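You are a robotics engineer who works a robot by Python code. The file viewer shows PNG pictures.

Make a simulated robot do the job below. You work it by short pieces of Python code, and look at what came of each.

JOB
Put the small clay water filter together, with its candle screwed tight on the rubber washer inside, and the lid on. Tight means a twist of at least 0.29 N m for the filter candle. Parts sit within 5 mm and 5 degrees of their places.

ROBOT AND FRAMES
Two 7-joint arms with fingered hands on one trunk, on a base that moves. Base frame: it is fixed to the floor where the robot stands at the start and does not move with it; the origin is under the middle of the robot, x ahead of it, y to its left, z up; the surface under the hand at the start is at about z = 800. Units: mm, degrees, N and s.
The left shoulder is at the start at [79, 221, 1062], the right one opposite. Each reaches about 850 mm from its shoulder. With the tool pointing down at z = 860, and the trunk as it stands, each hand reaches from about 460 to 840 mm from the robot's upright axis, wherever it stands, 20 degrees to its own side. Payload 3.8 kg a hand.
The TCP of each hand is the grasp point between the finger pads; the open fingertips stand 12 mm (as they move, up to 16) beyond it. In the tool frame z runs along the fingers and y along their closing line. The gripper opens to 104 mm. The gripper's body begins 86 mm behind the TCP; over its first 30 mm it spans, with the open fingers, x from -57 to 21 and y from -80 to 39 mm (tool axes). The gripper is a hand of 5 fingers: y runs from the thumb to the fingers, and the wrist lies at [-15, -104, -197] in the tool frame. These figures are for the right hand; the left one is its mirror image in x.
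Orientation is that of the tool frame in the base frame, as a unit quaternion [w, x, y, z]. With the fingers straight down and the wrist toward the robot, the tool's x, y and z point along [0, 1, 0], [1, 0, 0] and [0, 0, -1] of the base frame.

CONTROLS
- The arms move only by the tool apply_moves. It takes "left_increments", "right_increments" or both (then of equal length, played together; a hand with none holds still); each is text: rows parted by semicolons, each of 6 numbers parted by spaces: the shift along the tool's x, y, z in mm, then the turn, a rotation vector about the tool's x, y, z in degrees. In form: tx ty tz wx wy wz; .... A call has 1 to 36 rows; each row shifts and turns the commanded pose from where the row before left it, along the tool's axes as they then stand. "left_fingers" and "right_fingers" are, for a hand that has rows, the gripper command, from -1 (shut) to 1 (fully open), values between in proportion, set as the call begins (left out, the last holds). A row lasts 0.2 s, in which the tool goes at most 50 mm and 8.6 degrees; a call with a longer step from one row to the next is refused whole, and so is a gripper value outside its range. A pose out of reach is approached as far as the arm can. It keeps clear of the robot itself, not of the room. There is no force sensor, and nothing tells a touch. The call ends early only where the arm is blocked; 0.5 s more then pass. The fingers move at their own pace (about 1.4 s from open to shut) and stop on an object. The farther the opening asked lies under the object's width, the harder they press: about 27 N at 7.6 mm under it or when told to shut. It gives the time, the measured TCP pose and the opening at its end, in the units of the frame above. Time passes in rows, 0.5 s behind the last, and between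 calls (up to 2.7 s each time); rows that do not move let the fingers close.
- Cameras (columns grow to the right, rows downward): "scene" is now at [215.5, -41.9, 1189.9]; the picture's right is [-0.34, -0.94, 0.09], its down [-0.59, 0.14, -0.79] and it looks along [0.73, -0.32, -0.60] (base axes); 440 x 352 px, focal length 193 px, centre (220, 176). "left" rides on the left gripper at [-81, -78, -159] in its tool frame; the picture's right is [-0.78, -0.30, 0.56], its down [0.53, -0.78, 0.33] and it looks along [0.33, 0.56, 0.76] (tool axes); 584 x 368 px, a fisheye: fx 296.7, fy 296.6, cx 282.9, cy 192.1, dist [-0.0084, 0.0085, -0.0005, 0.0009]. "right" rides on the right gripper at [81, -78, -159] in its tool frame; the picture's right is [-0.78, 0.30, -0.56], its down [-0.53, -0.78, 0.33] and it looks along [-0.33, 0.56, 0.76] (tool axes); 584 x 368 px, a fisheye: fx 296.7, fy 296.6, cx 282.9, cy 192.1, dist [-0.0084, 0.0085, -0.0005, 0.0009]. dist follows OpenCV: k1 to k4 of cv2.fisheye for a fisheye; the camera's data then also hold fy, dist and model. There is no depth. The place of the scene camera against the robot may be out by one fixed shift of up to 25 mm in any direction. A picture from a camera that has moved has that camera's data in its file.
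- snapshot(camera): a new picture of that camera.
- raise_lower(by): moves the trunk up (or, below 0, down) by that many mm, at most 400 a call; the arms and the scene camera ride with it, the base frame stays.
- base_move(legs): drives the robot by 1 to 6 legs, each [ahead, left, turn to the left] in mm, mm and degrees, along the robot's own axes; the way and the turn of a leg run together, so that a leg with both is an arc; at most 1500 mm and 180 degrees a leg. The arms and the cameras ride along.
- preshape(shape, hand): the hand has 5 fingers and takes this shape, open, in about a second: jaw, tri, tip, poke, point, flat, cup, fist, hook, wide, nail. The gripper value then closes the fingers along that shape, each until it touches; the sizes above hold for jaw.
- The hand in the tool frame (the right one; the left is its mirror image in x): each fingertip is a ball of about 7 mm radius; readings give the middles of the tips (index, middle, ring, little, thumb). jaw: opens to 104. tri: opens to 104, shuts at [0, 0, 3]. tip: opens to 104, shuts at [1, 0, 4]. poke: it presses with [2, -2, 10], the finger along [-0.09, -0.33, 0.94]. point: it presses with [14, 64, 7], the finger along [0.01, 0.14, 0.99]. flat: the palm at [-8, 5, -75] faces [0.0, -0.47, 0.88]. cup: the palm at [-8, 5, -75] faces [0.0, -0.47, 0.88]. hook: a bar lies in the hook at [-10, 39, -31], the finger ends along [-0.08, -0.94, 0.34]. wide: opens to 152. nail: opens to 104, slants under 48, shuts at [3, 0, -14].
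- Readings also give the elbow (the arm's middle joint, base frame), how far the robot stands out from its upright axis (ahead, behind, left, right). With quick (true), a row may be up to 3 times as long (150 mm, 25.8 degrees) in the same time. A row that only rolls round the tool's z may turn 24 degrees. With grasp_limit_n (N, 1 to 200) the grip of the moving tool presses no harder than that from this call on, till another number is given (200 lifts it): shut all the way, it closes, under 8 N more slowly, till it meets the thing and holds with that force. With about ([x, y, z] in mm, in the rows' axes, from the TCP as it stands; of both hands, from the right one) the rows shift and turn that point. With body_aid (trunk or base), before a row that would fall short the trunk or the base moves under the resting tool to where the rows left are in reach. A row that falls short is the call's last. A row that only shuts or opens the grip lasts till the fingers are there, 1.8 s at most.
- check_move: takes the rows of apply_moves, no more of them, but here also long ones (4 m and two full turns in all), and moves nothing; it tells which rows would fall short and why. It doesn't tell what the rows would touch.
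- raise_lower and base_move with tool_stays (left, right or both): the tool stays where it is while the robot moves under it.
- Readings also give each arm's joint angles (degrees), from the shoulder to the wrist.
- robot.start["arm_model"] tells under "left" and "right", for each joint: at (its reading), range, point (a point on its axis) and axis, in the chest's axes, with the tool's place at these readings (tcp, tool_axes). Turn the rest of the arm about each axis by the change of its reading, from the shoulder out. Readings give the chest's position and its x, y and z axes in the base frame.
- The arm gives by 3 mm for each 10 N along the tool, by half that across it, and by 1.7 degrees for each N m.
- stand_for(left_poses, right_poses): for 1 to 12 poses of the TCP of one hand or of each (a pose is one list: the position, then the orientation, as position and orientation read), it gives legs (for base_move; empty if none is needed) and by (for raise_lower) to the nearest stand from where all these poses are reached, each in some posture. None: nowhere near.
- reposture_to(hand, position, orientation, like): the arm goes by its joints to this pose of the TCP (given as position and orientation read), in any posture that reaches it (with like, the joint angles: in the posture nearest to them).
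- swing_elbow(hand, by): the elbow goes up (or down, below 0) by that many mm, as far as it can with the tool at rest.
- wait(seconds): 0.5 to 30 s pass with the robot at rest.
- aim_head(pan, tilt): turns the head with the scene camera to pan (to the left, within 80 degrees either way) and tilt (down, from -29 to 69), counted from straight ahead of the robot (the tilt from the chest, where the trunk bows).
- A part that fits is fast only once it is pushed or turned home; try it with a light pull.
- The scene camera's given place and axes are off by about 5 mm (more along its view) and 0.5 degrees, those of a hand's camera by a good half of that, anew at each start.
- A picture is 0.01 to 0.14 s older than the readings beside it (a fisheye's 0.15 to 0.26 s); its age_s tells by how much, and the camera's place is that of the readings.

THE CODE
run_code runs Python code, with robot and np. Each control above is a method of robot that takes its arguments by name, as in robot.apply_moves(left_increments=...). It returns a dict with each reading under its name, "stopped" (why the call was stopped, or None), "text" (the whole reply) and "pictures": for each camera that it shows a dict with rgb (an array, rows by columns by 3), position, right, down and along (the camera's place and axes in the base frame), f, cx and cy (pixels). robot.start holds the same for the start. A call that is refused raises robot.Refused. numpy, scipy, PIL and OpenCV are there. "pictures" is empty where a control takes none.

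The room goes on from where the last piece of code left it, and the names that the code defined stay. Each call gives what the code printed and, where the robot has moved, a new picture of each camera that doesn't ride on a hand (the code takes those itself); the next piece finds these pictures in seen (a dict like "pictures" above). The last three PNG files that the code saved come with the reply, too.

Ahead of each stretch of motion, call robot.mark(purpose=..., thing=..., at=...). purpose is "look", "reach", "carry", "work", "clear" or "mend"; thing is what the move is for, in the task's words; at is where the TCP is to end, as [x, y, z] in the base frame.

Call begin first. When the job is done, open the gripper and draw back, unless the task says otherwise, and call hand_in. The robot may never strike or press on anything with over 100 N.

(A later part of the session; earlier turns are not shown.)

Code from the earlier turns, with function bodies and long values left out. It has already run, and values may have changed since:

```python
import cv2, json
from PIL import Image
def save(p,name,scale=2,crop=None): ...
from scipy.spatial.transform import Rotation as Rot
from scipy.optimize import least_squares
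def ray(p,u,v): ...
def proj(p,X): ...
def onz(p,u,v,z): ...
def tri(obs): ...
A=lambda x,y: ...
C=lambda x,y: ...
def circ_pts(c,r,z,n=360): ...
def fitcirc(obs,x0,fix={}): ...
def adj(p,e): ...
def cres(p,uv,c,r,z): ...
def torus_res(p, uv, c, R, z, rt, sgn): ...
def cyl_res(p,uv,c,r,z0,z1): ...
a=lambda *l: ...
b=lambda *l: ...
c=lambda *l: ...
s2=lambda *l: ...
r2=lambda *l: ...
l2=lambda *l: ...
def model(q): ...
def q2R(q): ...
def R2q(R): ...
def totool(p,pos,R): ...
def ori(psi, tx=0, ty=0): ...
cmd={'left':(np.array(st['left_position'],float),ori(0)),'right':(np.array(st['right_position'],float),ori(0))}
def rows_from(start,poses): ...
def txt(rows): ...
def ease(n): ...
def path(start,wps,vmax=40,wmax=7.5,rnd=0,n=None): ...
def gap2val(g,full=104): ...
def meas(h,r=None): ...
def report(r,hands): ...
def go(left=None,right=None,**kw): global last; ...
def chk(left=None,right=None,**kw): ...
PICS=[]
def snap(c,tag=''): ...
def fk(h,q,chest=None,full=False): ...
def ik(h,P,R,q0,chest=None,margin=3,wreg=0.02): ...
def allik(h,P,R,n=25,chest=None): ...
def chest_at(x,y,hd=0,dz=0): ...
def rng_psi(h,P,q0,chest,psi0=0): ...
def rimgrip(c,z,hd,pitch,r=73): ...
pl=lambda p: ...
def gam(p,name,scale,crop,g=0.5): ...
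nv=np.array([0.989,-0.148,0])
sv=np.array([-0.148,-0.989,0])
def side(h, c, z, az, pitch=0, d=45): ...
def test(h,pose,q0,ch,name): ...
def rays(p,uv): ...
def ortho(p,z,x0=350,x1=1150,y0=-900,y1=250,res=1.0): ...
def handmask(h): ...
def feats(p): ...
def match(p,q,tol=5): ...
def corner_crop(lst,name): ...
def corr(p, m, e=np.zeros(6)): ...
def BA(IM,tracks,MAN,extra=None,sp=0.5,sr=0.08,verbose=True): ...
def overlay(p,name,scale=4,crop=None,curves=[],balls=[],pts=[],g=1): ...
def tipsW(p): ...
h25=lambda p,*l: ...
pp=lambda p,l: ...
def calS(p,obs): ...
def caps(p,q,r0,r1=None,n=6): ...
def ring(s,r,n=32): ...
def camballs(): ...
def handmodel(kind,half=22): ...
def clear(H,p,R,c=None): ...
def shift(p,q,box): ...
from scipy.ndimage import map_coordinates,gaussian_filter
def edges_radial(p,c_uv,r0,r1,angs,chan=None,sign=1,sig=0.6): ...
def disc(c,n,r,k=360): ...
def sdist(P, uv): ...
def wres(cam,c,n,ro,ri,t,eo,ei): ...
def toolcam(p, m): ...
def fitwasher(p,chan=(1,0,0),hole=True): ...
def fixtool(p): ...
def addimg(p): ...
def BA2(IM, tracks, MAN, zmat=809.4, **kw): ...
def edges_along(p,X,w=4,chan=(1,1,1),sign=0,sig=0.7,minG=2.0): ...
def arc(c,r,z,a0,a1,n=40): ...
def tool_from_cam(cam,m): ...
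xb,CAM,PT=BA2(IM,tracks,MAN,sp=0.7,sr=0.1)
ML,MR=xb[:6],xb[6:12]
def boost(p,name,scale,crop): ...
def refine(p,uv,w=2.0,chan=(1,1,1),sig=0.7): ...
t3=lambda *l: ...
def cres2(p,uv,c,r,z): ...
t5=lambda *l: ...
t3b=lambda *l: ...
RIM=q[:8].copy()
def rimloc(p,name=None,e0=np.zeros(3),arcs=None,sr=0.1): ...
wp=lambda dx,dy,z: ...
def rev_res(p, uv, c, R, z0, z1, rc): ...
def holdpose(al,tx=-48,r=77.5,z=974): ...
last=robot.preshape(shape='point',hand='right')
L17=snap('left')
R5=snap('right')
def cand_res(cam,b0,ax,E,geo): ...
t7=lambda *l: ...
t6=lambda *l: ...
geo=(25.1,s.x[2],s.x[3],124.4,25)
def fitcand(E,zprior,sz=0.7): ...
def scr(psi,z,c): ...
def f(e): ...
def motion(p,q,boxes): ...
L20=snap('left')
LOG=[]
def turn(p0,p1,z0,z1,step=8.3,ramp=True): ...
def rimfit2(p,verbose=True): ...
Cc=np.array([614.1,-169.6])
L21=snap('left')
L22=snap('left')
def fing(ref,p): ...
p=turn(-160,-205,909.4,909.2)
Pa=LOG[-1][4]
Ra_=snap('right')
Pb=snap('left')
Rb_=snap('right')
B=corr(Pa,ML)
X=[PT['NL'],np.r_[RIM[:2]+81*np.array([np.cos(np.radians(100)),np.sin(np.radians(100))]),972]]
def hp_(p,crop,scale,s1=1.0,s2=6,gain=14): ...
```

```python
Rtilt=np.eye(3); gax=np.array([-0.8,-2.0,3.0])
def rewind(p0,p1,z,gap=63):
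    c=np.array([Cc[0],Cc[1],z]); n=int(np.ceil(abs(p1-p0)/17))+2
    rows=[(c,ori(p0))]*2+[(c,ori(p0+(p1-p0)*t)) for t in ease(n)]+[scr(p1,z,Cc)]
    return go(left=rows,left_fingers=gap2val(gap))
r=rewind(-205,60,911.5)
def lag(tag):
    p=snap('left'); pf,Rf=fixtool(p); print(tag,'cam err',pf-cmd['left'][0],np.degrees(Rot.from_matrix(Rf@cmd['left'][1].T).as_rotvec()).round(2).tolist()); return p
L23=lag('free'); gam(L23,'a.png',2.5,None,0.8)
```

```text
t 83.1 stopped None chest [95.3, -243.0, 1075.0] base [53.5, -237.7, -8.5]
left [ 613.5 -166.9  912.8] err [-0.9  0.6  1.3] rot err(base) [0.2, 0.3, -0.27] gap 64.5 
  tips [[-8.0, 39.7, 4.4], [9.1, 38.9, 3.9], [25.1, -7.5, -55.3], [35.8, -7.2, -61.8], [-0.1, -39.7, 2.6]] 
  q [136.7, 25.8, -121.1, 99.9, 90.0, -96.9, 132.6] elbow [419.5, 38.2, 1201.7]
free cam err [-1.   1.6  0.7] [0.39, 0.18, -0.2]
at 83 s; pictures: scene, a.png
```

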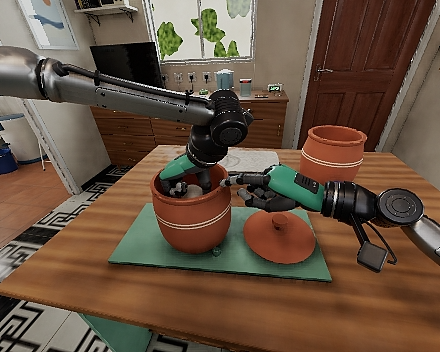

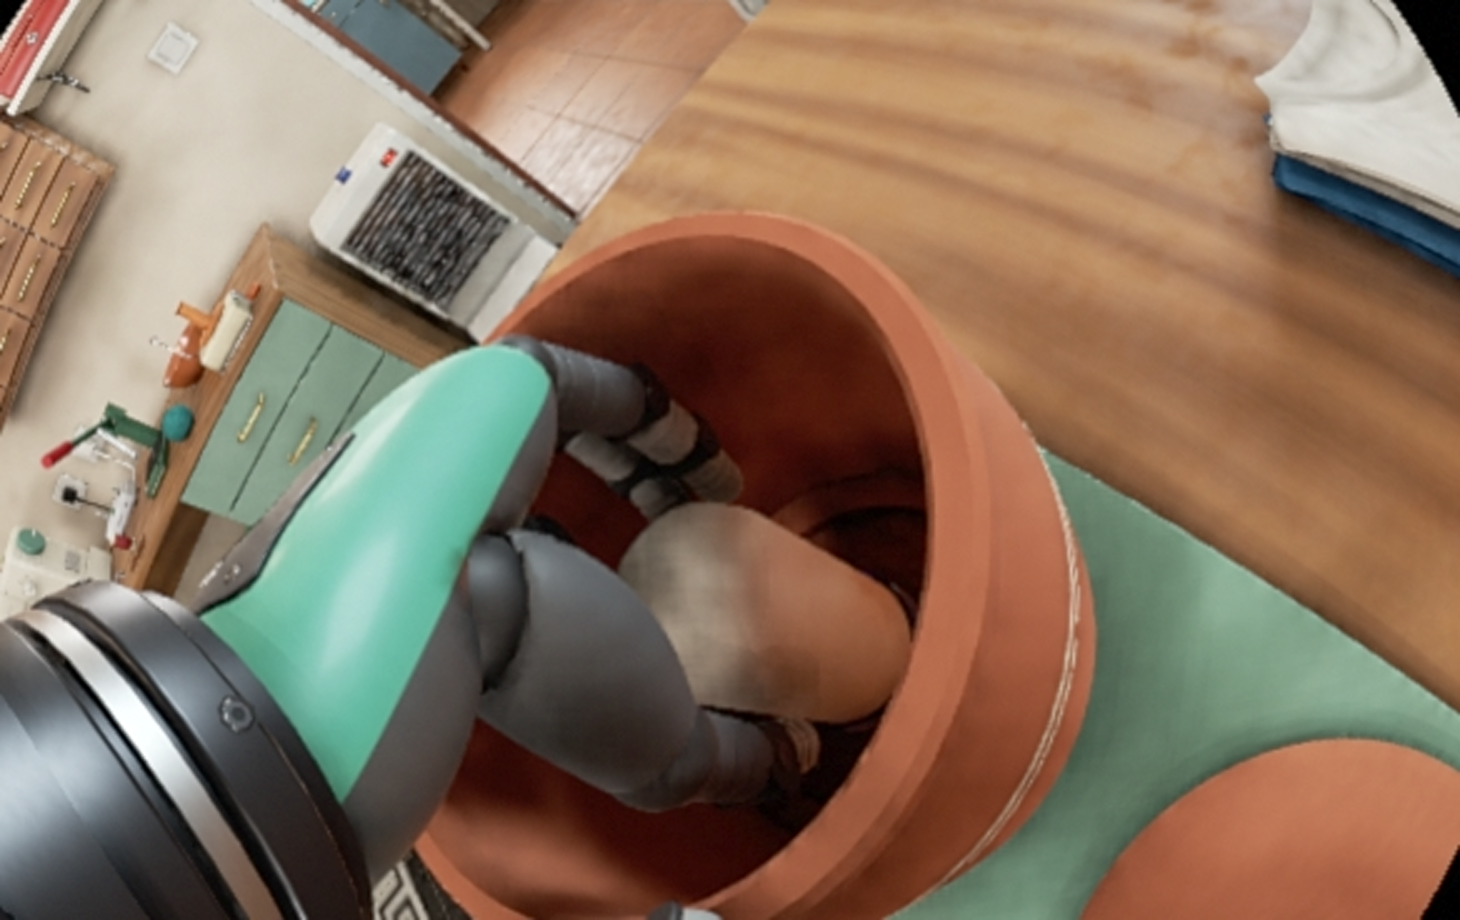

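```python
r=go(left=[scr(60,911.5,Cc)]*4,left_fingers=-1,grasp_limit_n=17)
psi=60; z=911.5
for nxt,zn in [(5,910),(-50,909.7),(-105,909.4),(-160,909.1)]:
    p=turn(psi,nxt,z,zn); psi,z=nxt,zn; print('   ',fing(L20,p))
    if np.mean(LOG[-1][3])>0.35: break
gam(p,'a.png',2.5,None,0.8)
```

```text
t 85.2 stopped None chest [95.3, -242.9, 1075.0] base [53.5, -237.7, -8.5]
left [ 613.3 -166.6  912.6] err [-1.1  0.9  1.1] rot err(base) [0.2, 0.3, -0.27] gap 40.8 
  tips [[-8.9, 25.5, 3.9], [7.7, 25.1, 4.2], [24.0, -5.9, -62.2], [35.8, -8.0, -66.9], [-0.4, -32.5, 3.0]] 
  q [136.7, 25.9, -121.2, 100.0, 90.0, -96.9, 132.5] elbow [419.5, 38.2, 1201.7]
t 87.4 stopped None chest [96.5, -244.5, 1069.1] base [53.5, -237.7, -8.5]
left [ 617.2 -167.9  911.1] err [1.2 0.7 1.1] rot err(base) [0.57, -0.06, -0.54] gap 40.7 
  tips [[-8.9, 25.5, 3.9], [7.7, 25.1, 4.2], [25.0, -3.5, -66.4], [37.4, -6.5, -71.3], [-0.4, -32.5, 3.0]] 
  q [142.0, 45.4, -122.9, 118.0, 72.7, -69.8, 87.4] elbow [379.2, 130.7, 1184.1]
psi 5 z 911.1 911.1 cam err [0.2 1.5 1.1] yaw lag [-0.47, -0.54] | right err [-2.1 -1.2  4. ]
    {'thumbIP': ([-0.85, 1.39], 0.915), 'idxDIP': ([-0.52, 0.83], 0.897), 'idxPIP': ([-2.59, -0.58], 0.731)}
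t 89.6 stopped None chest [96.2, -244.4, 1070.6] base [53.5, -237.7, -8.5]
left [ 617.1 -170.7  911.6] err [ 1.1 -0.1  1.9] rot err(base) [0.29, -0.14, -0.48] gap 41.2 
  tips [[-8.9, 25.5, 3.9], [8.7, 25.5, 4.5], [25.0, -3.5, -66.4], [37.4, -6.5, -71.3], [-0.4, -32.5, 3.0]] 
  q [135.9, 57.7, -119.1, 111.0, 99.4, -46.3, 8.7] elbow [361.2, 173.2, 1141.5]
psi -50 z 911.7 911.6 cam err [1.8 0.3 2. ] yaw lag [-0.5, -0.48] | right err [-2.1 -1.3  4.2]
    {'thumbIP': ([-1.16, 1.29], 0.798), 'idxDIP': ([-0.77, 0.59], 0.915), 'idxPIP': ([-2.98, 1.09], 0.341)}
t 91.7 stopped None chest [94.3, -242.8, 1074.3] base [53.5, -237.7, -8.5]
left [ 614.3 -173.5  911.1] err [-0.1 -1.8  1.7] rot err(base) [0.1, -0.13, -0.4] gap 40.8 
  tips [[-8.9, 25.5, 3.9], [8.7, 25.5, 4.5], [25.0, -3.5, -66.4], [37.4, -6.5, -71.3], [-0.4, -32.5, 3.0]] 
  q [118.0, 48.3, -102.5, 85.8, 132.7, -71.8, -66.3] elbow [403.8, 136.4, 1111.2]
psi -105 z 911.3 911.1 cam err [-0.4 -2.2  1.9] yaw lag [-0.53, -0.4] | right err [-1.9 -0.7  3.6]
    {'thumbIP': ([-1.61, 1.23], 0.852), 'idxDIP': ([-0.65, 0.56], 0.919), 'idxPIP': ([-1.04, -0.91], 0.706)}
t 94.0 stopped None chest [96.5, -244.3, 1070.5] base [53.5, -237.7, -8.5]
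left [ 612.5 -172.4  910.5] err [ 0.  -1.4  1.4] rot err(base) [0.0, 0.0, -0.3] gap 40.8 
  tips [[-8.9, 25.5, 3.9], [8.7, 25.5, 4.5], [25.0, -3.5, -66.4], [37.4, -6.5, -71.3], [-2.0, -32.0, 2.6]] 
  q [114.0, 28.5, -99.3, 61.4, 133.1, -107.4, -114.1] elbow [447.2, 39.8, 1100.2]
psi -160 z 910.9 910.5 cam err [-1.2 -2.6  1.8] yaw lag [-0.24, -0.3] | right err [-2.3 -1.1  3.7]
    {'thumbIP': ([-0.24, 0.78], 0.888), 'idxDIP': ([-1.21, 0.79], 0.943), 'idxPIP': ([-0.66, -0.58], 0.749)}
at 94 s; pictures: scene, a.png
```

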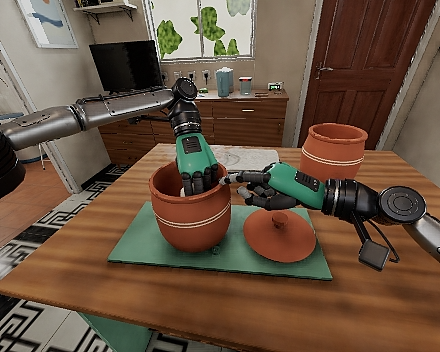

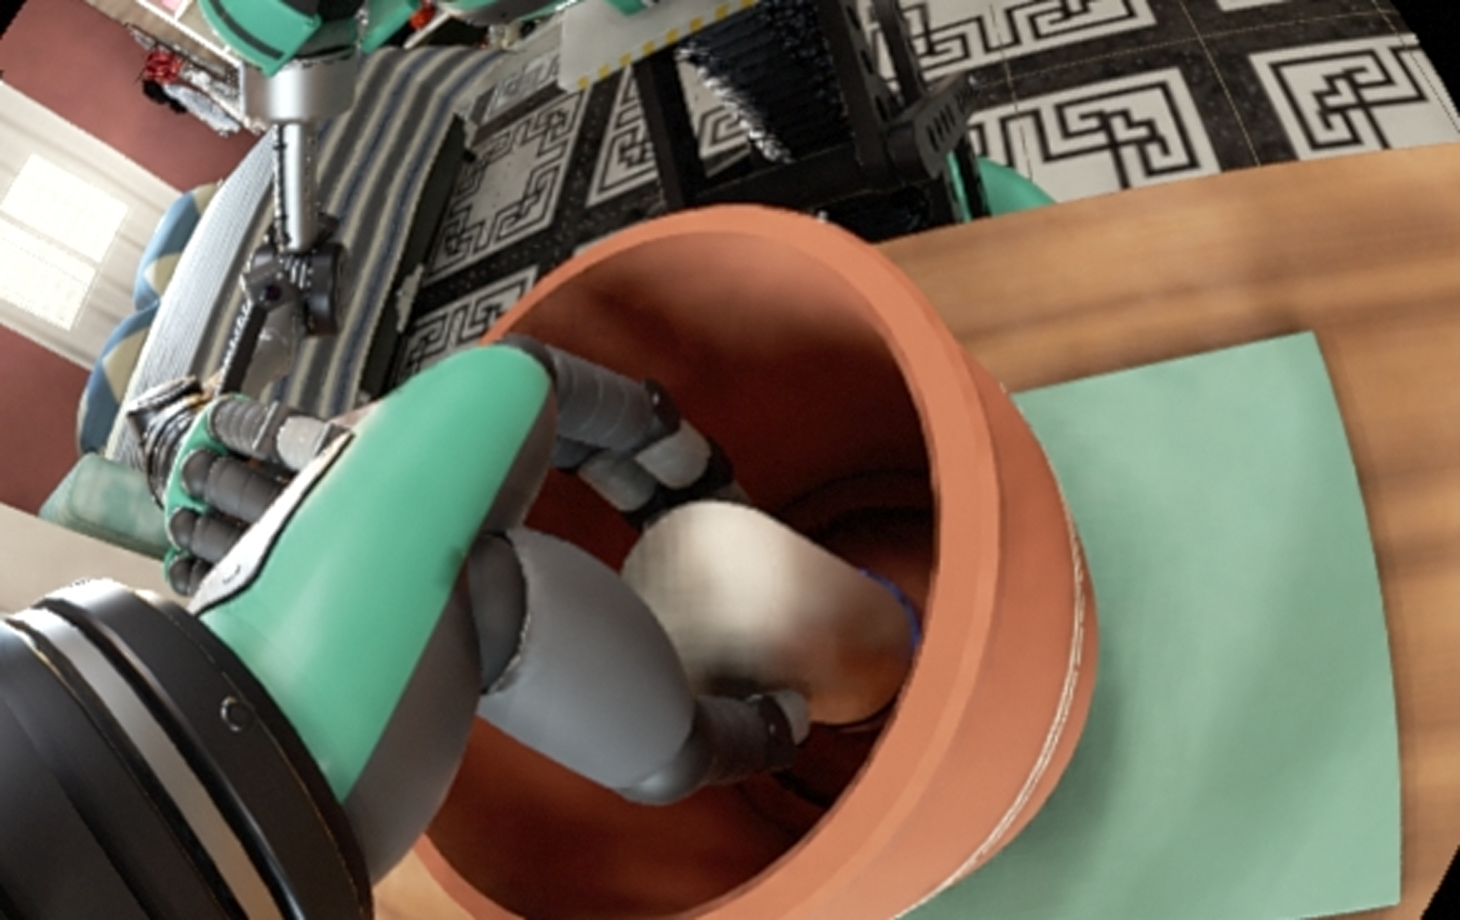

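```python
p=turn(-160,-203,909.1,908.8); print('   ',fing(L20,p)); gam(p,'a.png',2.5,None,0.8)
Rc_=snap('right'); print('R5->now: far',shift(R5,Rc_,(105,105,150,145)),'peg',shift(R5,Rc_,(138,280,168,305)),'mat corner',shift(R5,Rc_,(100,165,125,190)),'lip',shift(R5,Rc_,(198,105,230,135)))
```

```text
t 96.0 stopped None chest [92.9, -245.1, 1074.2] base [53.5, -237.7, -8.5]
left [ 610.9 -169.9  911.5] err [-1.  -0.3  2.7] rot err(base) [0.16, -0.03, -0.83] gap 40.2 
  tips [[-8.9, 25.5, 3.9], [8.7, 25.5, 4.5], [25.0, -3.5, -66.4], [37.4, -6.5, -71.3], [0.9, -32.0, 3.3]] 
  q [123.1, 15.4, -119.7, 57.6, 132.1, -115.7, -158.2] elbow [446.4, -19.3, 1148.2]
psi -203 z 910.7 911.5 cam err [-3.1 -0.7  1.9] yaw lag [-0.66, -0.83] | right err [-2.5 -0.9  4.3]
    {'thumbIP': ([-1.44, 2.21], 0.931), 'idxDIP': ([-1.44, 0.62], 0.935), 'idxPIP': ([-1.27, 0.6], 0.856)}
R5->now: far ([-0.02, 0.54], 0.96) peg ([-0.17, 0.7], 0.955) mat corner ([-0.07, 0.65], 0.991) lip ([-1.14, -0.03], 0.969)
at 96 s; pictures: scene, a.png
```

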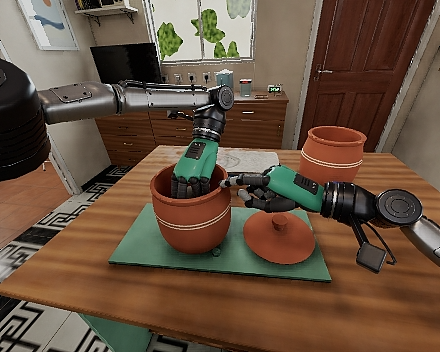

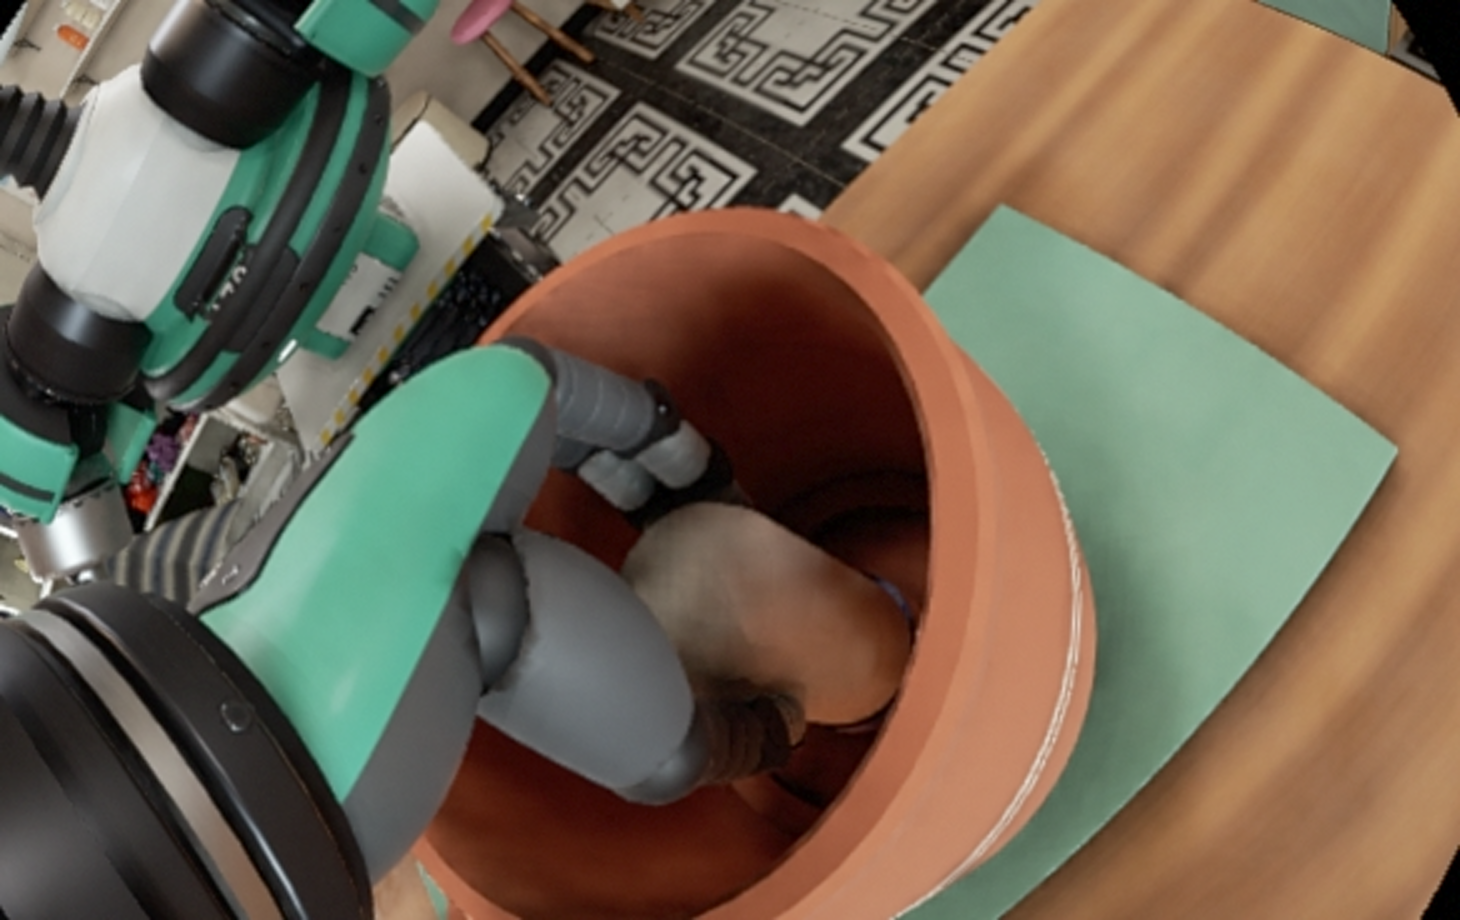

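```python
def candle_height(p,show=None):
    B=corr(p,ML); cc=RIM[:2]; az=np.degrees(np.arctan2(*(B['position'][:2]-cc)[::-1]))%360
    # start from the nominal hand-pot relation
    p0,R0_=tool_from_cam(B,ML); e=np.r_[(np.r_[cc,p0[2]]-R0_@np.array([-1.2,-3,0]))-p0,0,0,0]
    arcs=[(RIM[3]+.3,RIM[4]+.3,az-40,az+40,(1,1,1),2,8),(RIM[5],RIM[6],az+92,az+122,(1,-1.6,0),0.5,6),(RIM[5],RIM[6],az+125,az+150,(1,-1.6,0),0.5,4)]
    for it,k in enumerate((1,0.5,0.3)):
        cm=adj(B,e); E=[edges_along(cm,arc(cc,r_,z_,a0,a1,30),max(w*k,2),ch,minG=g) for (r_,z_,a0,a1,ch,g,w) in arcs]
        f=lambda e:np.r_[np.concatenate([cres2(adj(B,e),Ek,cc,ar[0],ar[1]) for Ek,ar in zip(E,arcs) if len(Ek)])/0.4,e[:3]/5,e[3:]/0.002]
        s=least_squares(f,e,loss='soft_l1'); e=s.x
    cm=adj(B,e); med=np.median(np.abs(s.fun))*.4
    dome=edges_radial(p,(286,236),28,44,np.r_[186:212:3,250:296:3],(1,1,1),-1); joint=edges_radial(p,(333,259),24,37,np.r_[-50:-12:3,45:95:3],(1,1,0),-1)
    side=refine(p,np.c_[np.linspace(310,338,8),np.linspace(208.6,225,8)],3.5,(0,1,1))
    Ec=dict(side=np.vstack([dome,side]),joint=joint,cap=np.zeros((0,2)))
    g=lambda q:cand_res(cm,np.r_[cc+q[:2],q[2]],np.array([0,0,1.]),Ec,geo)
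    s2=least_squares(lambda q:np.r_[g(q)/.3,q[:2]/0.7],[.01,.01,830],loss='soft_l1',diff_step=None,x_scale=1,jac=lambda q:np.array([(np.r_[g(q+d)/.3,(q+d)[:2]/.7]-np.r_[g(q-d)/.3,(q-d)[:2]/.7])/.2 for d in np.eye(3)*.1]).T)
    if show:
        overlay(cm,show,5,(200,80,440,368),curves=[circ_pts(cc,RIM[3]+.3,RIM[4]+.3,200),circ_pts(cc,RIM[5],RIM[6],200),circ_pts(cc+s2.x[:2],25.1,s2.x[2]+geo[2],60)],g=.7)
    return tool_from_cam(cm,ML)[0],s2.x,med,np.median(np.abs(s2.fun))*.3
seq=[(0,L20),(120,LOG[0][4]),(210,LOG[1][4]),(260,LOG[2][4]),(298,LOG[3][4]),(298,L21),(298,L22),(338,LOG[4][4]),(378,LOG[5][4]),(423,LOG[6][4]),(468,LOG[7][4]),(468,L23),(523,LOG[8][4]),(578,LOG[9][4]),(633,LOG[10][4]),(688,LOG[11][4]),(731,LOG[12][4])]
for a_,p in seq:
    t,c_,m1,m2=candle_height(p,'a.png' if a_==731 else None); print(a_,'psi',round(np.degrees(np.arctan2(p['tool'][1][1,1],p['tool'][1][0,1]))),'tool',t.round(1),'candle',c_.round(2).tolist(),round(m1,2),round(m2,2))
for tag,q,ch in [('R3',[51.6,39.5,-39.4,110.4,104.7,-37.0,-44.8],None),('R4',[51.1,39.2,-39.3,110.1,104.9,-37.0,-45.6],None),('now',last['right_joint angles'],None)]:
    P,R=fk('right',q); print(tag,P,np.degrees(Rot.from_matrix(R@cmd['right'][1].T).as_rotvec()).round(2).tolist())
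print(np.degrees(Rot.from_matrix(meas('right')[1]@cmd['right'][1].T).as_rotvec()).round(2).tolist())
```

```text
0 psi 90 tool [ 612.4 -166.   913. ] candle [-0.15, 2.3, 824.28] 0.14 0.33
120 psi -30 tool [ 617.9 -172.3  911.6] candle [2.88, -1.56, 822.34] 0.18 0.21
210 psi -120 tool [ 612.1 -173.1  912.8] candle [-0.64, -0.45, 824.54] 0.2 0.35
260 psi -170 tool [ 611.  -173.3  911. ] candle [0.12, -2.37, 822.72] 0.43 0.36
298 psi 152 tool [ 608.7 -168.1  910.8] candle [-2.25, 0.77, 822.38] 0.28 0.4
298 psi -35 tool [ 618.  -170.3  909.8] candle [2.77, -0.6, 822.32] 0.28 0.26
298 psi -35 tool [ 616.3 -171.2  910.6] candle [2.15, -0.92, 822.96] 0.2 0.4
338 psi -75 tool [ 614.3 -170.7  916.6] candle [0.4, 0.76, 828.71] 0.45 0.29
378 psi -115 tool [ 612.  -173.7  910.3] candle [-0.53, -1.89, 822.56] 0.37 0.53
423 psi -160 tool [ 610.9 -170.6  910.9] candle [-0.3, 0.46, 823.66] 0.27 0.21
468 psi 155 tool [ 609.  -168.5  909.2] candle [-2.28, 0.77, 821.53] 0.23 0.48
468 psi 60 tool [ 613.4 -166.5  911.4] candle [0.06, 1.62, 822.29] 0.46 0.35
523 psi 4 tool [ 616.9 -167.5  910.4] candle [1.62, 0.46, 821.68] 0.18 0.29
578 psi -50 tool [ 617.8 -169.4  910.9] candle [1.38, 1.07, 822.76] 0.28 0.36
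633 psi -105 tool [ 614.6 -173.8  910.2] candle [0.19, -1.31, 821.61] 0.31 0.44
688 psi -160 tool [ 612.2 -174.6  910.1] candle [0.31, -1.8, 821.52] 0.32 0.35
731 psi 156 tool [ 607.8 -169.4  907.7] candle [-2.56, 1.23, 819.1] 0.96 0.41
R3 [ 572.6 -286.9  938.9] [-0.18, -0.29, 0.08]
R4 [ 573.1 -286.4  935.7] [-0.06, -0.32, 0.11]
now [ 573.4 -285.2  931.2] [0.43, -0.02, 0.11]
[0.35, -0.0, 0.13]
at 96 s; pictures: a.png
```

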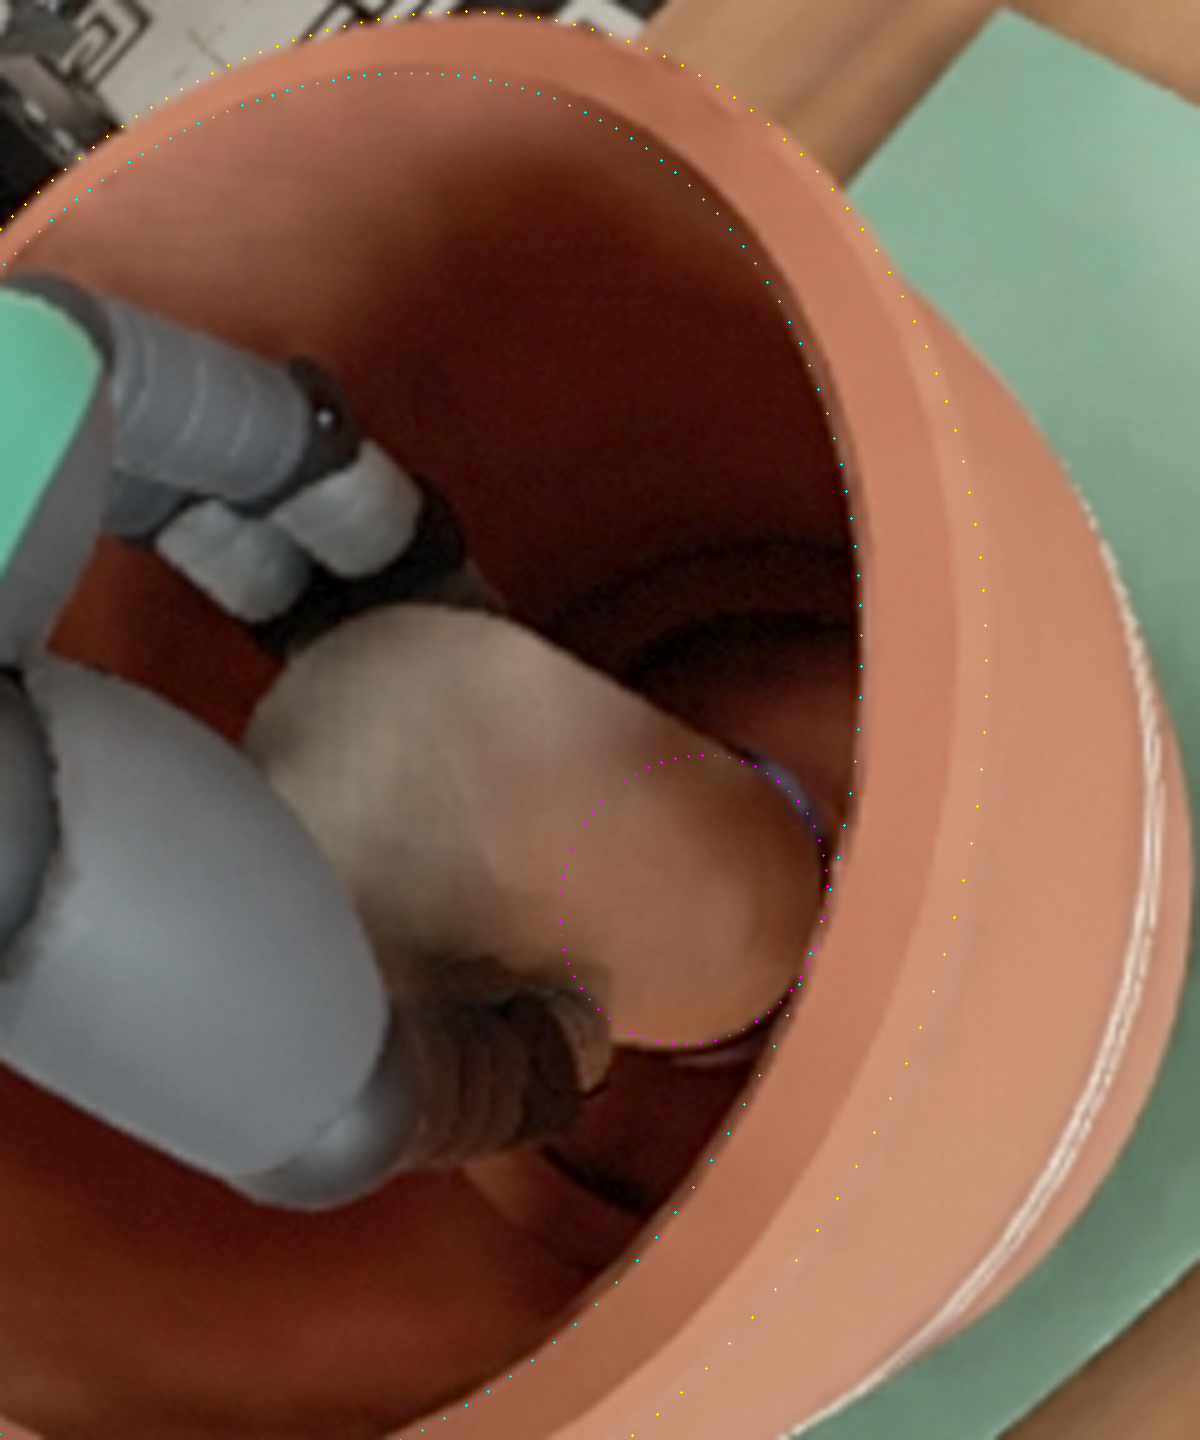

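```python
Cc=np.array([613.9,-169.7])
r=rewind(-203,85,910.5)
L24=lag('free')
r=go(left=[scr(85,910.5,Cc)]*4,left_fingers=-1,grasp_limit_n=17)
base=np.degrees(Rot.from_matrix(meas('left')[1]@cmd['left'][1].T).as_rotvec())[2]
psi=85; z=910.5
for nxt,zn in [(25,909.3),(-35,909),(-95,908.7),(-150,908.4)]:
    p=turn(psi,nxt,z,zn); psi,z=nxt,zn; print('   ',fing(L20,p))
    if np.mean(LOG[-1][3])>base+0.55: break
gam(p,'a.png',2.5,None,0.8)
```

```text
t 100.7 stopped None chest [95.5, -243.7, 1072.3] base [53.5, -237.7, -8.5]
left [ 612.6 -166.9  913.3] err [-0.7  0.7  2.8] rot err(base) [0.12, 0.22, -0.04] gap 63.2 
  tips [[-8.8, 37.4, 3.4], [10.3, 39.3, 3.9], [24.1, -7.1, -55.2], [36.3, -8.4, -61.7], [0.3, -38.9, 3.4]] 
  q [133.8, 19.5, -121.3, 87.5, 101.4, -105.6, 149.3] elbow [429.0, 3.9, 1189.2]
free cam err [-1.8  1.7  1.4] [0.28, 0.07, -0.08]
t 102.6 stopped None chest [95.7, -243.9, 1072.3] base [53.5, -237.7, -8.5]
left [ 612.8 -167.1  912.9] err [-0.5  0.5  2.4] rot err(base) [0.12, 0.22, -0.39] gap 41.1 
  tips [[-9.2, 27.1, 3.5], [9.0, 25.7, 3.6], [24.1, -7.3, -61.9], [36.0, -8.1, -67.0], [0.8, -31.3, 2.8]] 
  q [133.8, 19.5, -121.3, 87.5, 101.4, -105.5, 149.1] elbow [429.0, 3.9, 1189.2]
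t 105.0 stopped None chest [96.4, -244.0, 1069.4] base [53.5, -237.7, -8.5]
left [ 616.1 -169.   911.8] err [ 0.7 -0.9  2.5] rot err(base) [0.54, 0.2, -0.35] gap 40.5 
  tips [[-9.2, 27.1, 3.5], [9.0, 25.7, 3.6], [25.0, -3.8, -64.7], [37.2, -5.2, -70.9], [0.8, -31.3, 2.8]] 
  q [142.1, 37.0, -123.2, 113.8, 77.6, -80.2, 106.3] elbow [393.4, 96.1, 1195.5]
psi 25 z 912.1 911.8 cam err [-1.3  0.4  2.8] yaw lag [-0.39, -0.35] | right err [-2.2 -1.4  3.7]
    {'thumbIP': ([-1.48, -0.07], 0.795), 'idxDIP': ([-1.08, -0.29], 0.842), 'idxPIP': ([-8.06, -4.94], 0.707)}
t 107.8 stopped None chest [94.3, -243.1, 1074.5] base [53.5, -237.7, -8.5]
left [ 616.8 -170.1  912.4] err [0.8 0.1 3.4] rot err(base) [0.2, 0.11, -0.33] gap 40.0 
  tips [[-9.0, 26.8, 4.1], [9.0, 25.7, 3.6], [25.0, -3.8, -64.7], [37.2, -5.2, -70.9], [0.3, -32.4, 3.7]] 
  q [137.8, 56.5, -121.0, 115.2, 85.3, -48.8, 34.7] elbow [358.0, 172.2, 1152.6]
psi -35 z 912.0 912.4 cam err [ 1.7 -0.8  3. ] yaw lag [-0.48, -0.33] | right err [-2.2 -1.   4.1]
    {'thumbIP': ([-1.09, 0.8], 0.856), 'idxDIP': ([-1.06, 0.17], 0.88), 'idxPIP': ([-5.1, 1.27], 0.39)}
t 110.1 stopped None chest [96.5, -243.2, 1070.6] base [53.5, -237.7, -8.5]
left [ 615.5 -172.3  911.7] err [ 1.  -0.5  3. ] rot err(base) [0.23, -0.01, -0.5] gap 39.9 
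  tips [[-9.0, 26.8, 4.1], [9.0, 25.7, 3.6], [25.0, -3.8, -64.7], [37.2, -5.2, -70.9], [0.3, -32.4, 3.7]] 
  q [120.8, 51.7, -104.6, 91.2, 130.0, -65.4, -55.8] elbow [392.8, 148.4, 1110.2]
psi -95 z 911.7 911.7 cam err [ 1.9 -1.5  3. ] yaw lag [-0.48, -0.5] | right err [-2.  -0.9  4.1]
    {'thumbIP': ([-1.46, 0.14], 0.863), 'idxDIP': ([-0.85, 0.07], 0.93), 'idxPIP': ([-1.59, -1.43], 0.701)}
t 112.1 stopped None chest [96.3, -243.1, 1072.3] base [53.5, -237.7, -8.5]
left [ 613.9 -171.   911.3] err [1.3 0.4 2.9] rot err(base) [0.31, 0.08, -0.26] gap 39.9 
  tips [[-9.0, 26.8, 4.1], [8.6, 25.3, 4.2], [25.0, -3.8, -64.7], [37.2, -5.2, -70.9], [0.3, -32.4, 3.7]] 
  q [114.9, 31.7, -100.7, 64.7, 135.5, -101.4, -106.0] elbow [443.6, 59.8, 1109.2]
psi -150 z 911.5 911.3 cam err [-0.3 -1.2  3.1] yaw lag [-0.26, -0.26] | right err [-1.9 -0.8  4. ]
    {'thumbIP': ([-2.26, -1.84], 0.844), 'idxDIP': ([-1.16, 0.55], 0.923), 'idxPIP': ([-0.52, -0.65], 0.686)}
at 112 s; pictures: scene, a.png
```

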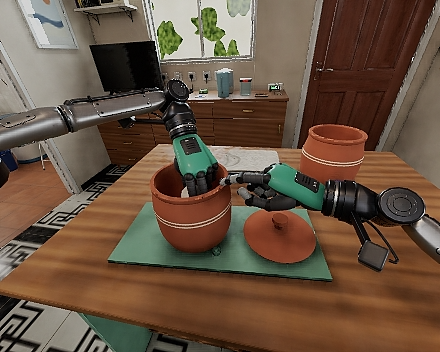

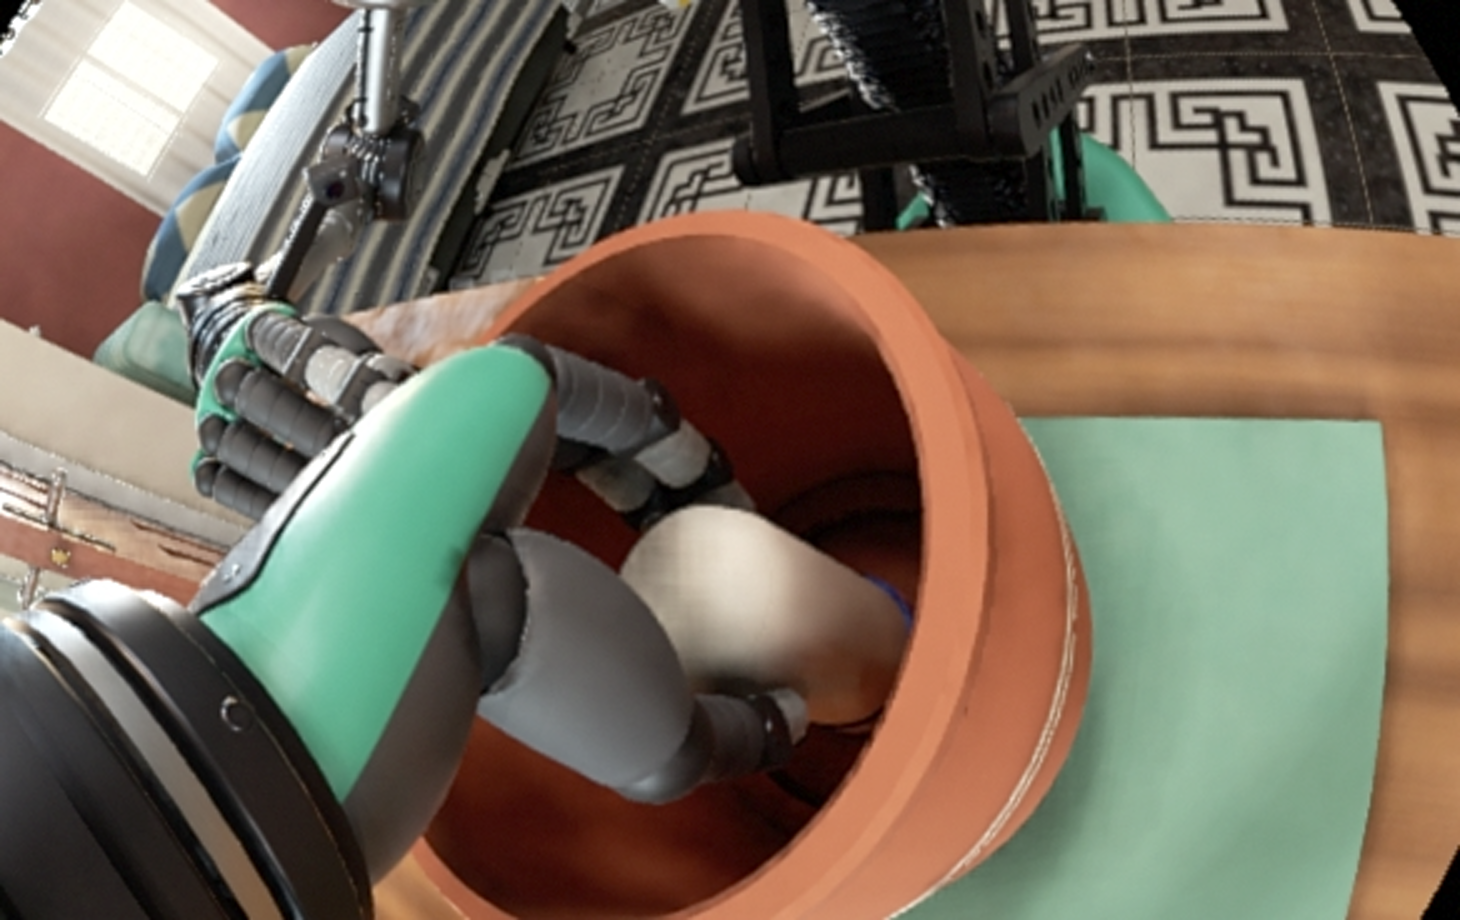

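```python
p=turn(-150,-200,908.4,908.2); print('   ',fing(L20,p)); gam(p,'a.png',2.5,None,0.8)
for a_,pp_ in [(731,L24),(791,LOG[13][4]),(851,LOG[14][4]),(911,LOG[15][4]),(966,LOG[16][4]),(1016,LOG[17][4])]:
    t,c_,m1,m2=candle_height(pp_); zt_=(fixtool(pp_)[0][2]+pp_['tool'][0][2])/2; print(a_,'candle-tool',(c_[2]-t[2]).round(1),'z',(c_[2]-t[2]+zt_).round(1),'by rim',c_[2].round(1),round(m1,2),round(m2,2))
```

```text
t 114.2 stopped None chest [94.4, -242.7, 1074.8] base [53.5, -237.7, -8.5]
left [ 612.1 -170.7  910.3] err [ 0.4 -0.9  2.1] rot err(base) [0.16, -0.03, -0.2] gap 39.5 
  tips [[-9.0, 26.8, 4.1], [8.6, 25.3, 4.2], [25.0, -3.8, -64.7], [37.2, -5.2, -70.9], [0.3, -32.4, 3.7]] 
  q [122.8, 15.8, -119.3, 57.1, 133.3, -115.3, -155.2] elbow [447.6, -17.8, 1146.5]
psi -200 z 911.1 910.3 cam err [-2.1 -0.7  2.9] yaw lag [-0.29, -0.2] | right err [-2.  -1.1  4. ]
    {'thumbIP': ([-0.66, 1.19], 0.906), 'idxDIP': ([-1.52, 0.29], 0.921), 'idxPIP': ([-1.48, 0.39], 0.817)}
731 candle-tool -90.7 z 821.9 by rim 820.3 0.33 0.3
791 candle-tool -91.1 z 820.9 by rim 820.0 0.45 0.67
851 candle-tool -90.2 z 822.0 by rim 819.3 0.24 0.33
911 candle-tool -90.3 z 821.4 by rim 820.6 0.36 0.33
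966 candle-tool -89.7 z 821.6 by rim 819.7 0.66 0.3
1016 candle-tool -89.7 z 821.0 by rim 819.9 0.52 0.38
at 114 s; pictures: scene, a.png
```

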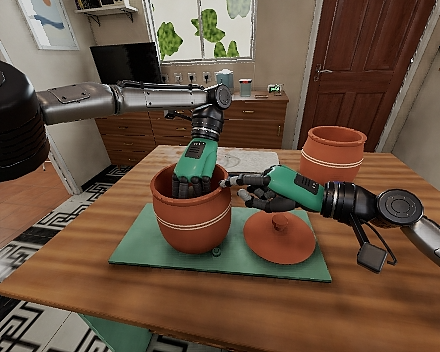

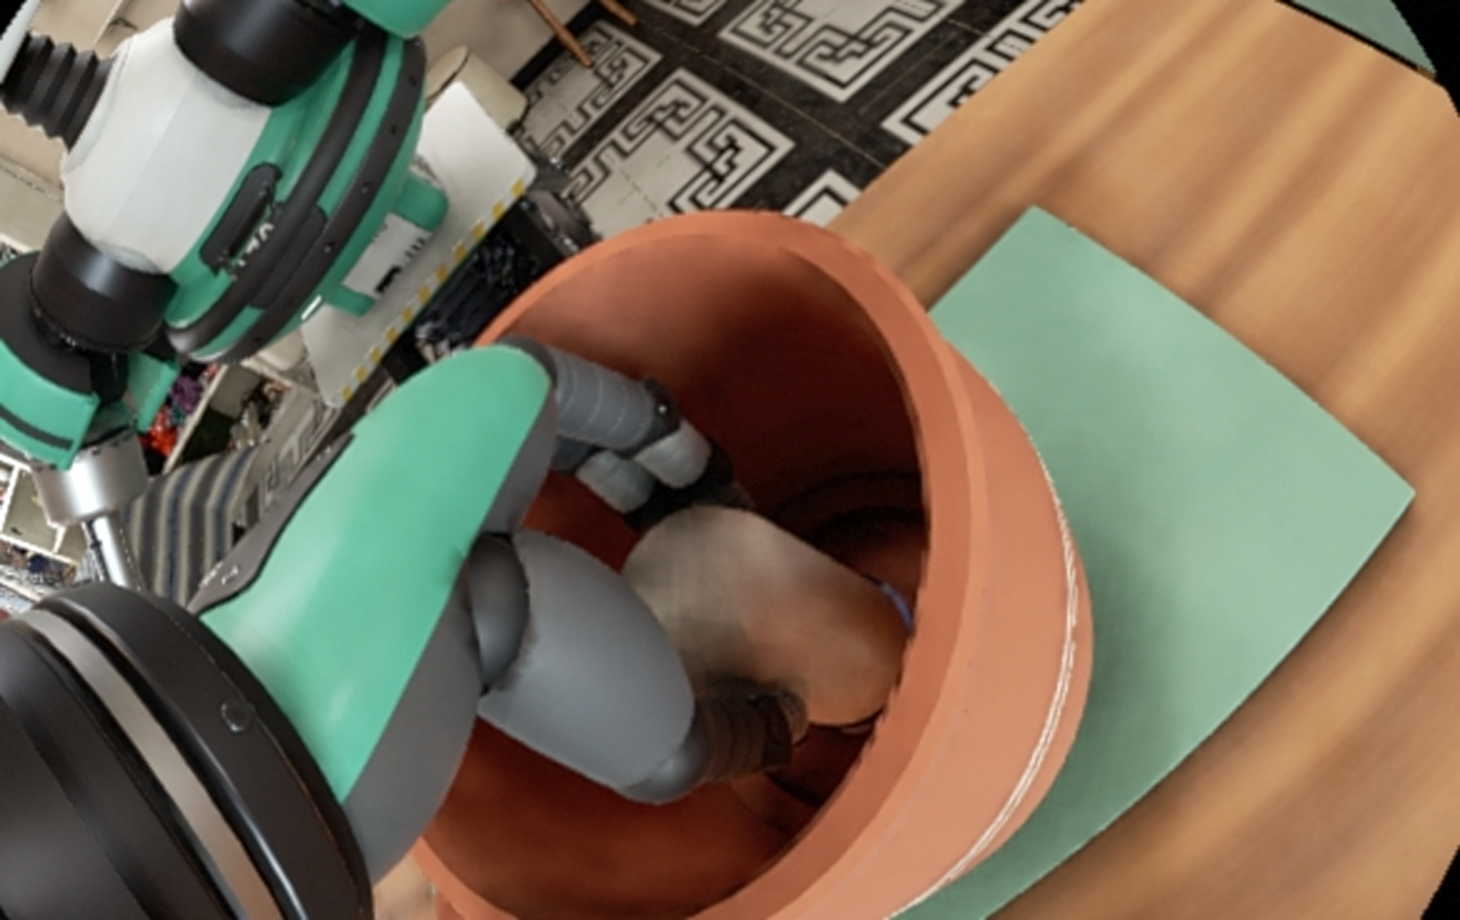

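```python
def relpose(p,q,verbose=True):
    B=corr(p,ML if p['cam']=='left' else MR); g=lambda z:cv2.GaussianBlur(cv2.cvtColor(z['rgb'],cv2.COLOR_RGB2GRAY),(0,0),0.6)
    m=handmask(p['cam']); pts=cv2.goodFeaturesToTrack(g(p),400,0.01,5,mask=m).reshape(-1,2)
    X=[];keep=[]
    for i,(u,v) in enumerate(pts):
        d=ray(B,u+.5,v+.5)
        if d[2]>-0.25: continue
        Xt=onz(B,u+.5,v+.5,805); Xr=onz(B,u+.5,v+.5,974); Xb=onz(B,u+.5,v+.5,890)
        if min(np.hypot(*(Xr[:2]-RIM[:2])),np.hypot(*(Xb[:2]-RIM[:2])))<95: continue
        if Xt@nv>440 and -280<Xt@sv<750 and Xt@nv<1150: X.append(Xt); keep.append(i)
        elif Xt@nv<410: 
            Xf=onz(B,u+.5,v+.5,0); X.append(Xf); keep.append(i)
    pts=pts[keep]; X=np.array(X)
    guess=(proj(corr(q,ML if p['cam']=='left' else MR),X)-.5).astype('f4')
    p2,ok,err=cv2.calcOpticalFlowPyrLK(g(p),g(q),pts.astype('f4'),guess.copy(),winSize=(13,13),maxLevel=1,flags=cv2.OPTFLOW_USE_INITIAL_FLOW); ok=ok.ravel()>0
    X=X[ok]; uv=p2[ok]+.5; B2=corr(q,ML if p['cam']=='left' else MR)
    f=lambda e:np.r_[(proj(adj(B2,e),X)-uv).ravel()/0.2,e[:3]/2.0]
    s=least_squares(f,np.zeros(6),loss='cauchy'); m_=ML if p['cam']=='left' else MR
    pa,Ra=tool_from_cam(B,m_); pb,Rb=tool_from_cam(adj(B2,s.x),m_); w=np.degrees(Rot.from_matrix(Rb@Ra.T).as_rotvec())
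    if verbose: print('   true move',(pb-pa).round(2).tolist(),'turn',w.round(2).tolist(),'n',len(X),'med',(np.median(np.abs(s.fun))*.2).round(2))
    return pb-pa,w
P0=LOG[-1][4]; psi=-200
for d in (1.0,1.0,1.5):
    psi-=d; r=go(left=[scr(psi,908.2,Cc)]); p=snap('left'); print(' commanded',psi+200); relpose(P0,p)
Plast=p
```

```text
t 114.6 stopped None chest [94.3, -242.7, 1074.7] base [53.5, -237.7, -8.5]
left [ 612.4 -170.7  910.3] err [ 0.7 -1.   2.1] rot err(base) [0.06, 0.32, -0.28] gap 39.3 
  tips [[-9.0, 26.8, 4.1], [7.7, 25.4, 4.5], [25.0, -3.8, -64.7], [37.2, -5.2, -70.9], [0.3, -32.4, 3.7]] 
  q [122.7, 15.6, -119.2, 56.9, 132.8, -115.7, -156.1] elbow [447.8, -18.7, 1143.9]
 commanded -1.0
   true move [2.93, -0.41, 6.45] turn [-0.1, -0.03, -2.95] n 177 med 0.53
t 115.2 stopped None chest [97.1, -243.4, 1069.0] base [53.5, -237.7, -8.5]
left [ 612.4 -170.6  910.3] err [ 0.7 -0.9  2.1] rot err(base) [0.19, 0.13, -0.27] gap 39.3 
  tips [[-9.0, 26.8, 4.1], [7.7, 25.4, 4.5], [25.0, -3.8, -64.7], [37.2, -5.2, -70.9], [0.3, -32.4, 3.7]] 
  q [125.1, 15.2, -121.7, 58.0, 134.7, -115.1, -157.4] elbow [449.2, -23.5, 1148.4]
 commanded -2.0
   true move [4.26, 4.38, 5.01] turn [-0.26, 0.03, -4.73] n 176 med 1.35
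t 115.7 stopped None chest [96.4, -243.9, 1068.8] base [53.5, -237.7, -8.5]
left [ 612.1 -170.4  910.1] err [ 0.4 -0.8  1.9] rot err(base) [0.03, 0.16, -0.17] gap 39.3 
  tips [[-9.0, 26.8, 4.1], [7.7, 25.4, 4.5], [25.0, -3.8, -64.7], [37.2, -5.2, -70.9], [0.9, -32.2, 2.9]] 
  q [125.1, 15.2, -121.6, 58.3, 133.9, -115.2, -158.5] elbow [449.2, -23.5, 1148.4]
 commanded -3.5
   true move [-0.12, 3.09, -4.53] turn [0.04, 0.1, -5.18] n 177 med 1.41
at 116 s; pictures: scene
```

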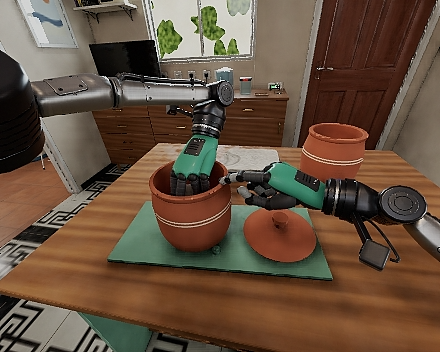

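```python
Ps=[p for p in PICS if p['cam']=='left'][-4:]; Pn=snap('left')
print([p['age_s'] for p in Ps])
for p in Ps[1:]+[Pn]:
    print('floor',shift(P0,p,(245,25,315,70)),'floor2',shift(P0,p,(355,20,390,50)),'matNL',shift(P0,p,(398,72,430,102)),'matFL',shift(P0,p,(548,180,575,212)),'| thumb',shift(P0,p,(285,275,322,305)),'idx',shift(P0,p,(248,150,292,196)),'dome',shift(P0,p,(262,197,300,215)))
B=corr(P0,ML); X=np.array([onz(B,280,47,0),onz(B,372,35,0),PT['NL'],PT['FL']]); Rz=Rot.from_euler('z',1,degrees=True).as_matrix(); c0=np.r_[Cc,0]
print('per degree',proj(B,(X-c0)@Rz.T+c0)-proj(B,X))
save(Pn,'a.png',2.5)
```

```text
[0.232, 0.231, 0.231, 0.214]
floor ([-9.4, 8.27], 0.953) floor2 ([-10.48, 4.47], 0.96) matNL ([-7.8, -0.22], 0.99) matFL ([-4.56, -10.05], 0.983) | thumb ([-0.5, 0.17], 0.965) idx ([0.2, 0.5], 0.983) dome ([0.1, -0.14], 0.988)
floor ([-15.24, 13.36], 0.891) floor2 ([-17.0, 7.14], 0.901) matNL ([-12.89, -0.49], 0.976) matFL ([-7.81, -16.31], 0.962) | thumb ([-0.99, 0.44], 0.954) idx ([0.4, 0.61], 0.973) dome ([-0.06, 0.01], 0.976)
floor ([-16.7, 14.77], 0.873) floor2 ([-18.63, 8.0], 0.886) matNL ([-14.16, -0.41], 0.976) matFL ([-8.71, -17.76], 0.956) | thumb ([-1.07, 0.44], 0.941) idx ([0.38, 0.62], 0.973) dome ([-0.12, -0.01], 0.984)
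floor ([-16.7, 14.77], 0.873) floor2 ([-18.63, 8.02], 0.886) matNL ([-14.14, -0.38], 0.976) matFL ([-8.71, -17.77], 0.957) | thumb ([-1.06, 0.43], 0.94) idx ([0.35, 0.6], 0.973) dome ([-0.12, -0.01], 0.985)
per degree [[-3.4  2.8]
 [-3.7  1.5]
 [-3.  -0. ]
 [-1.8 -3.7]]
at 116 s; pictures: a.png
```

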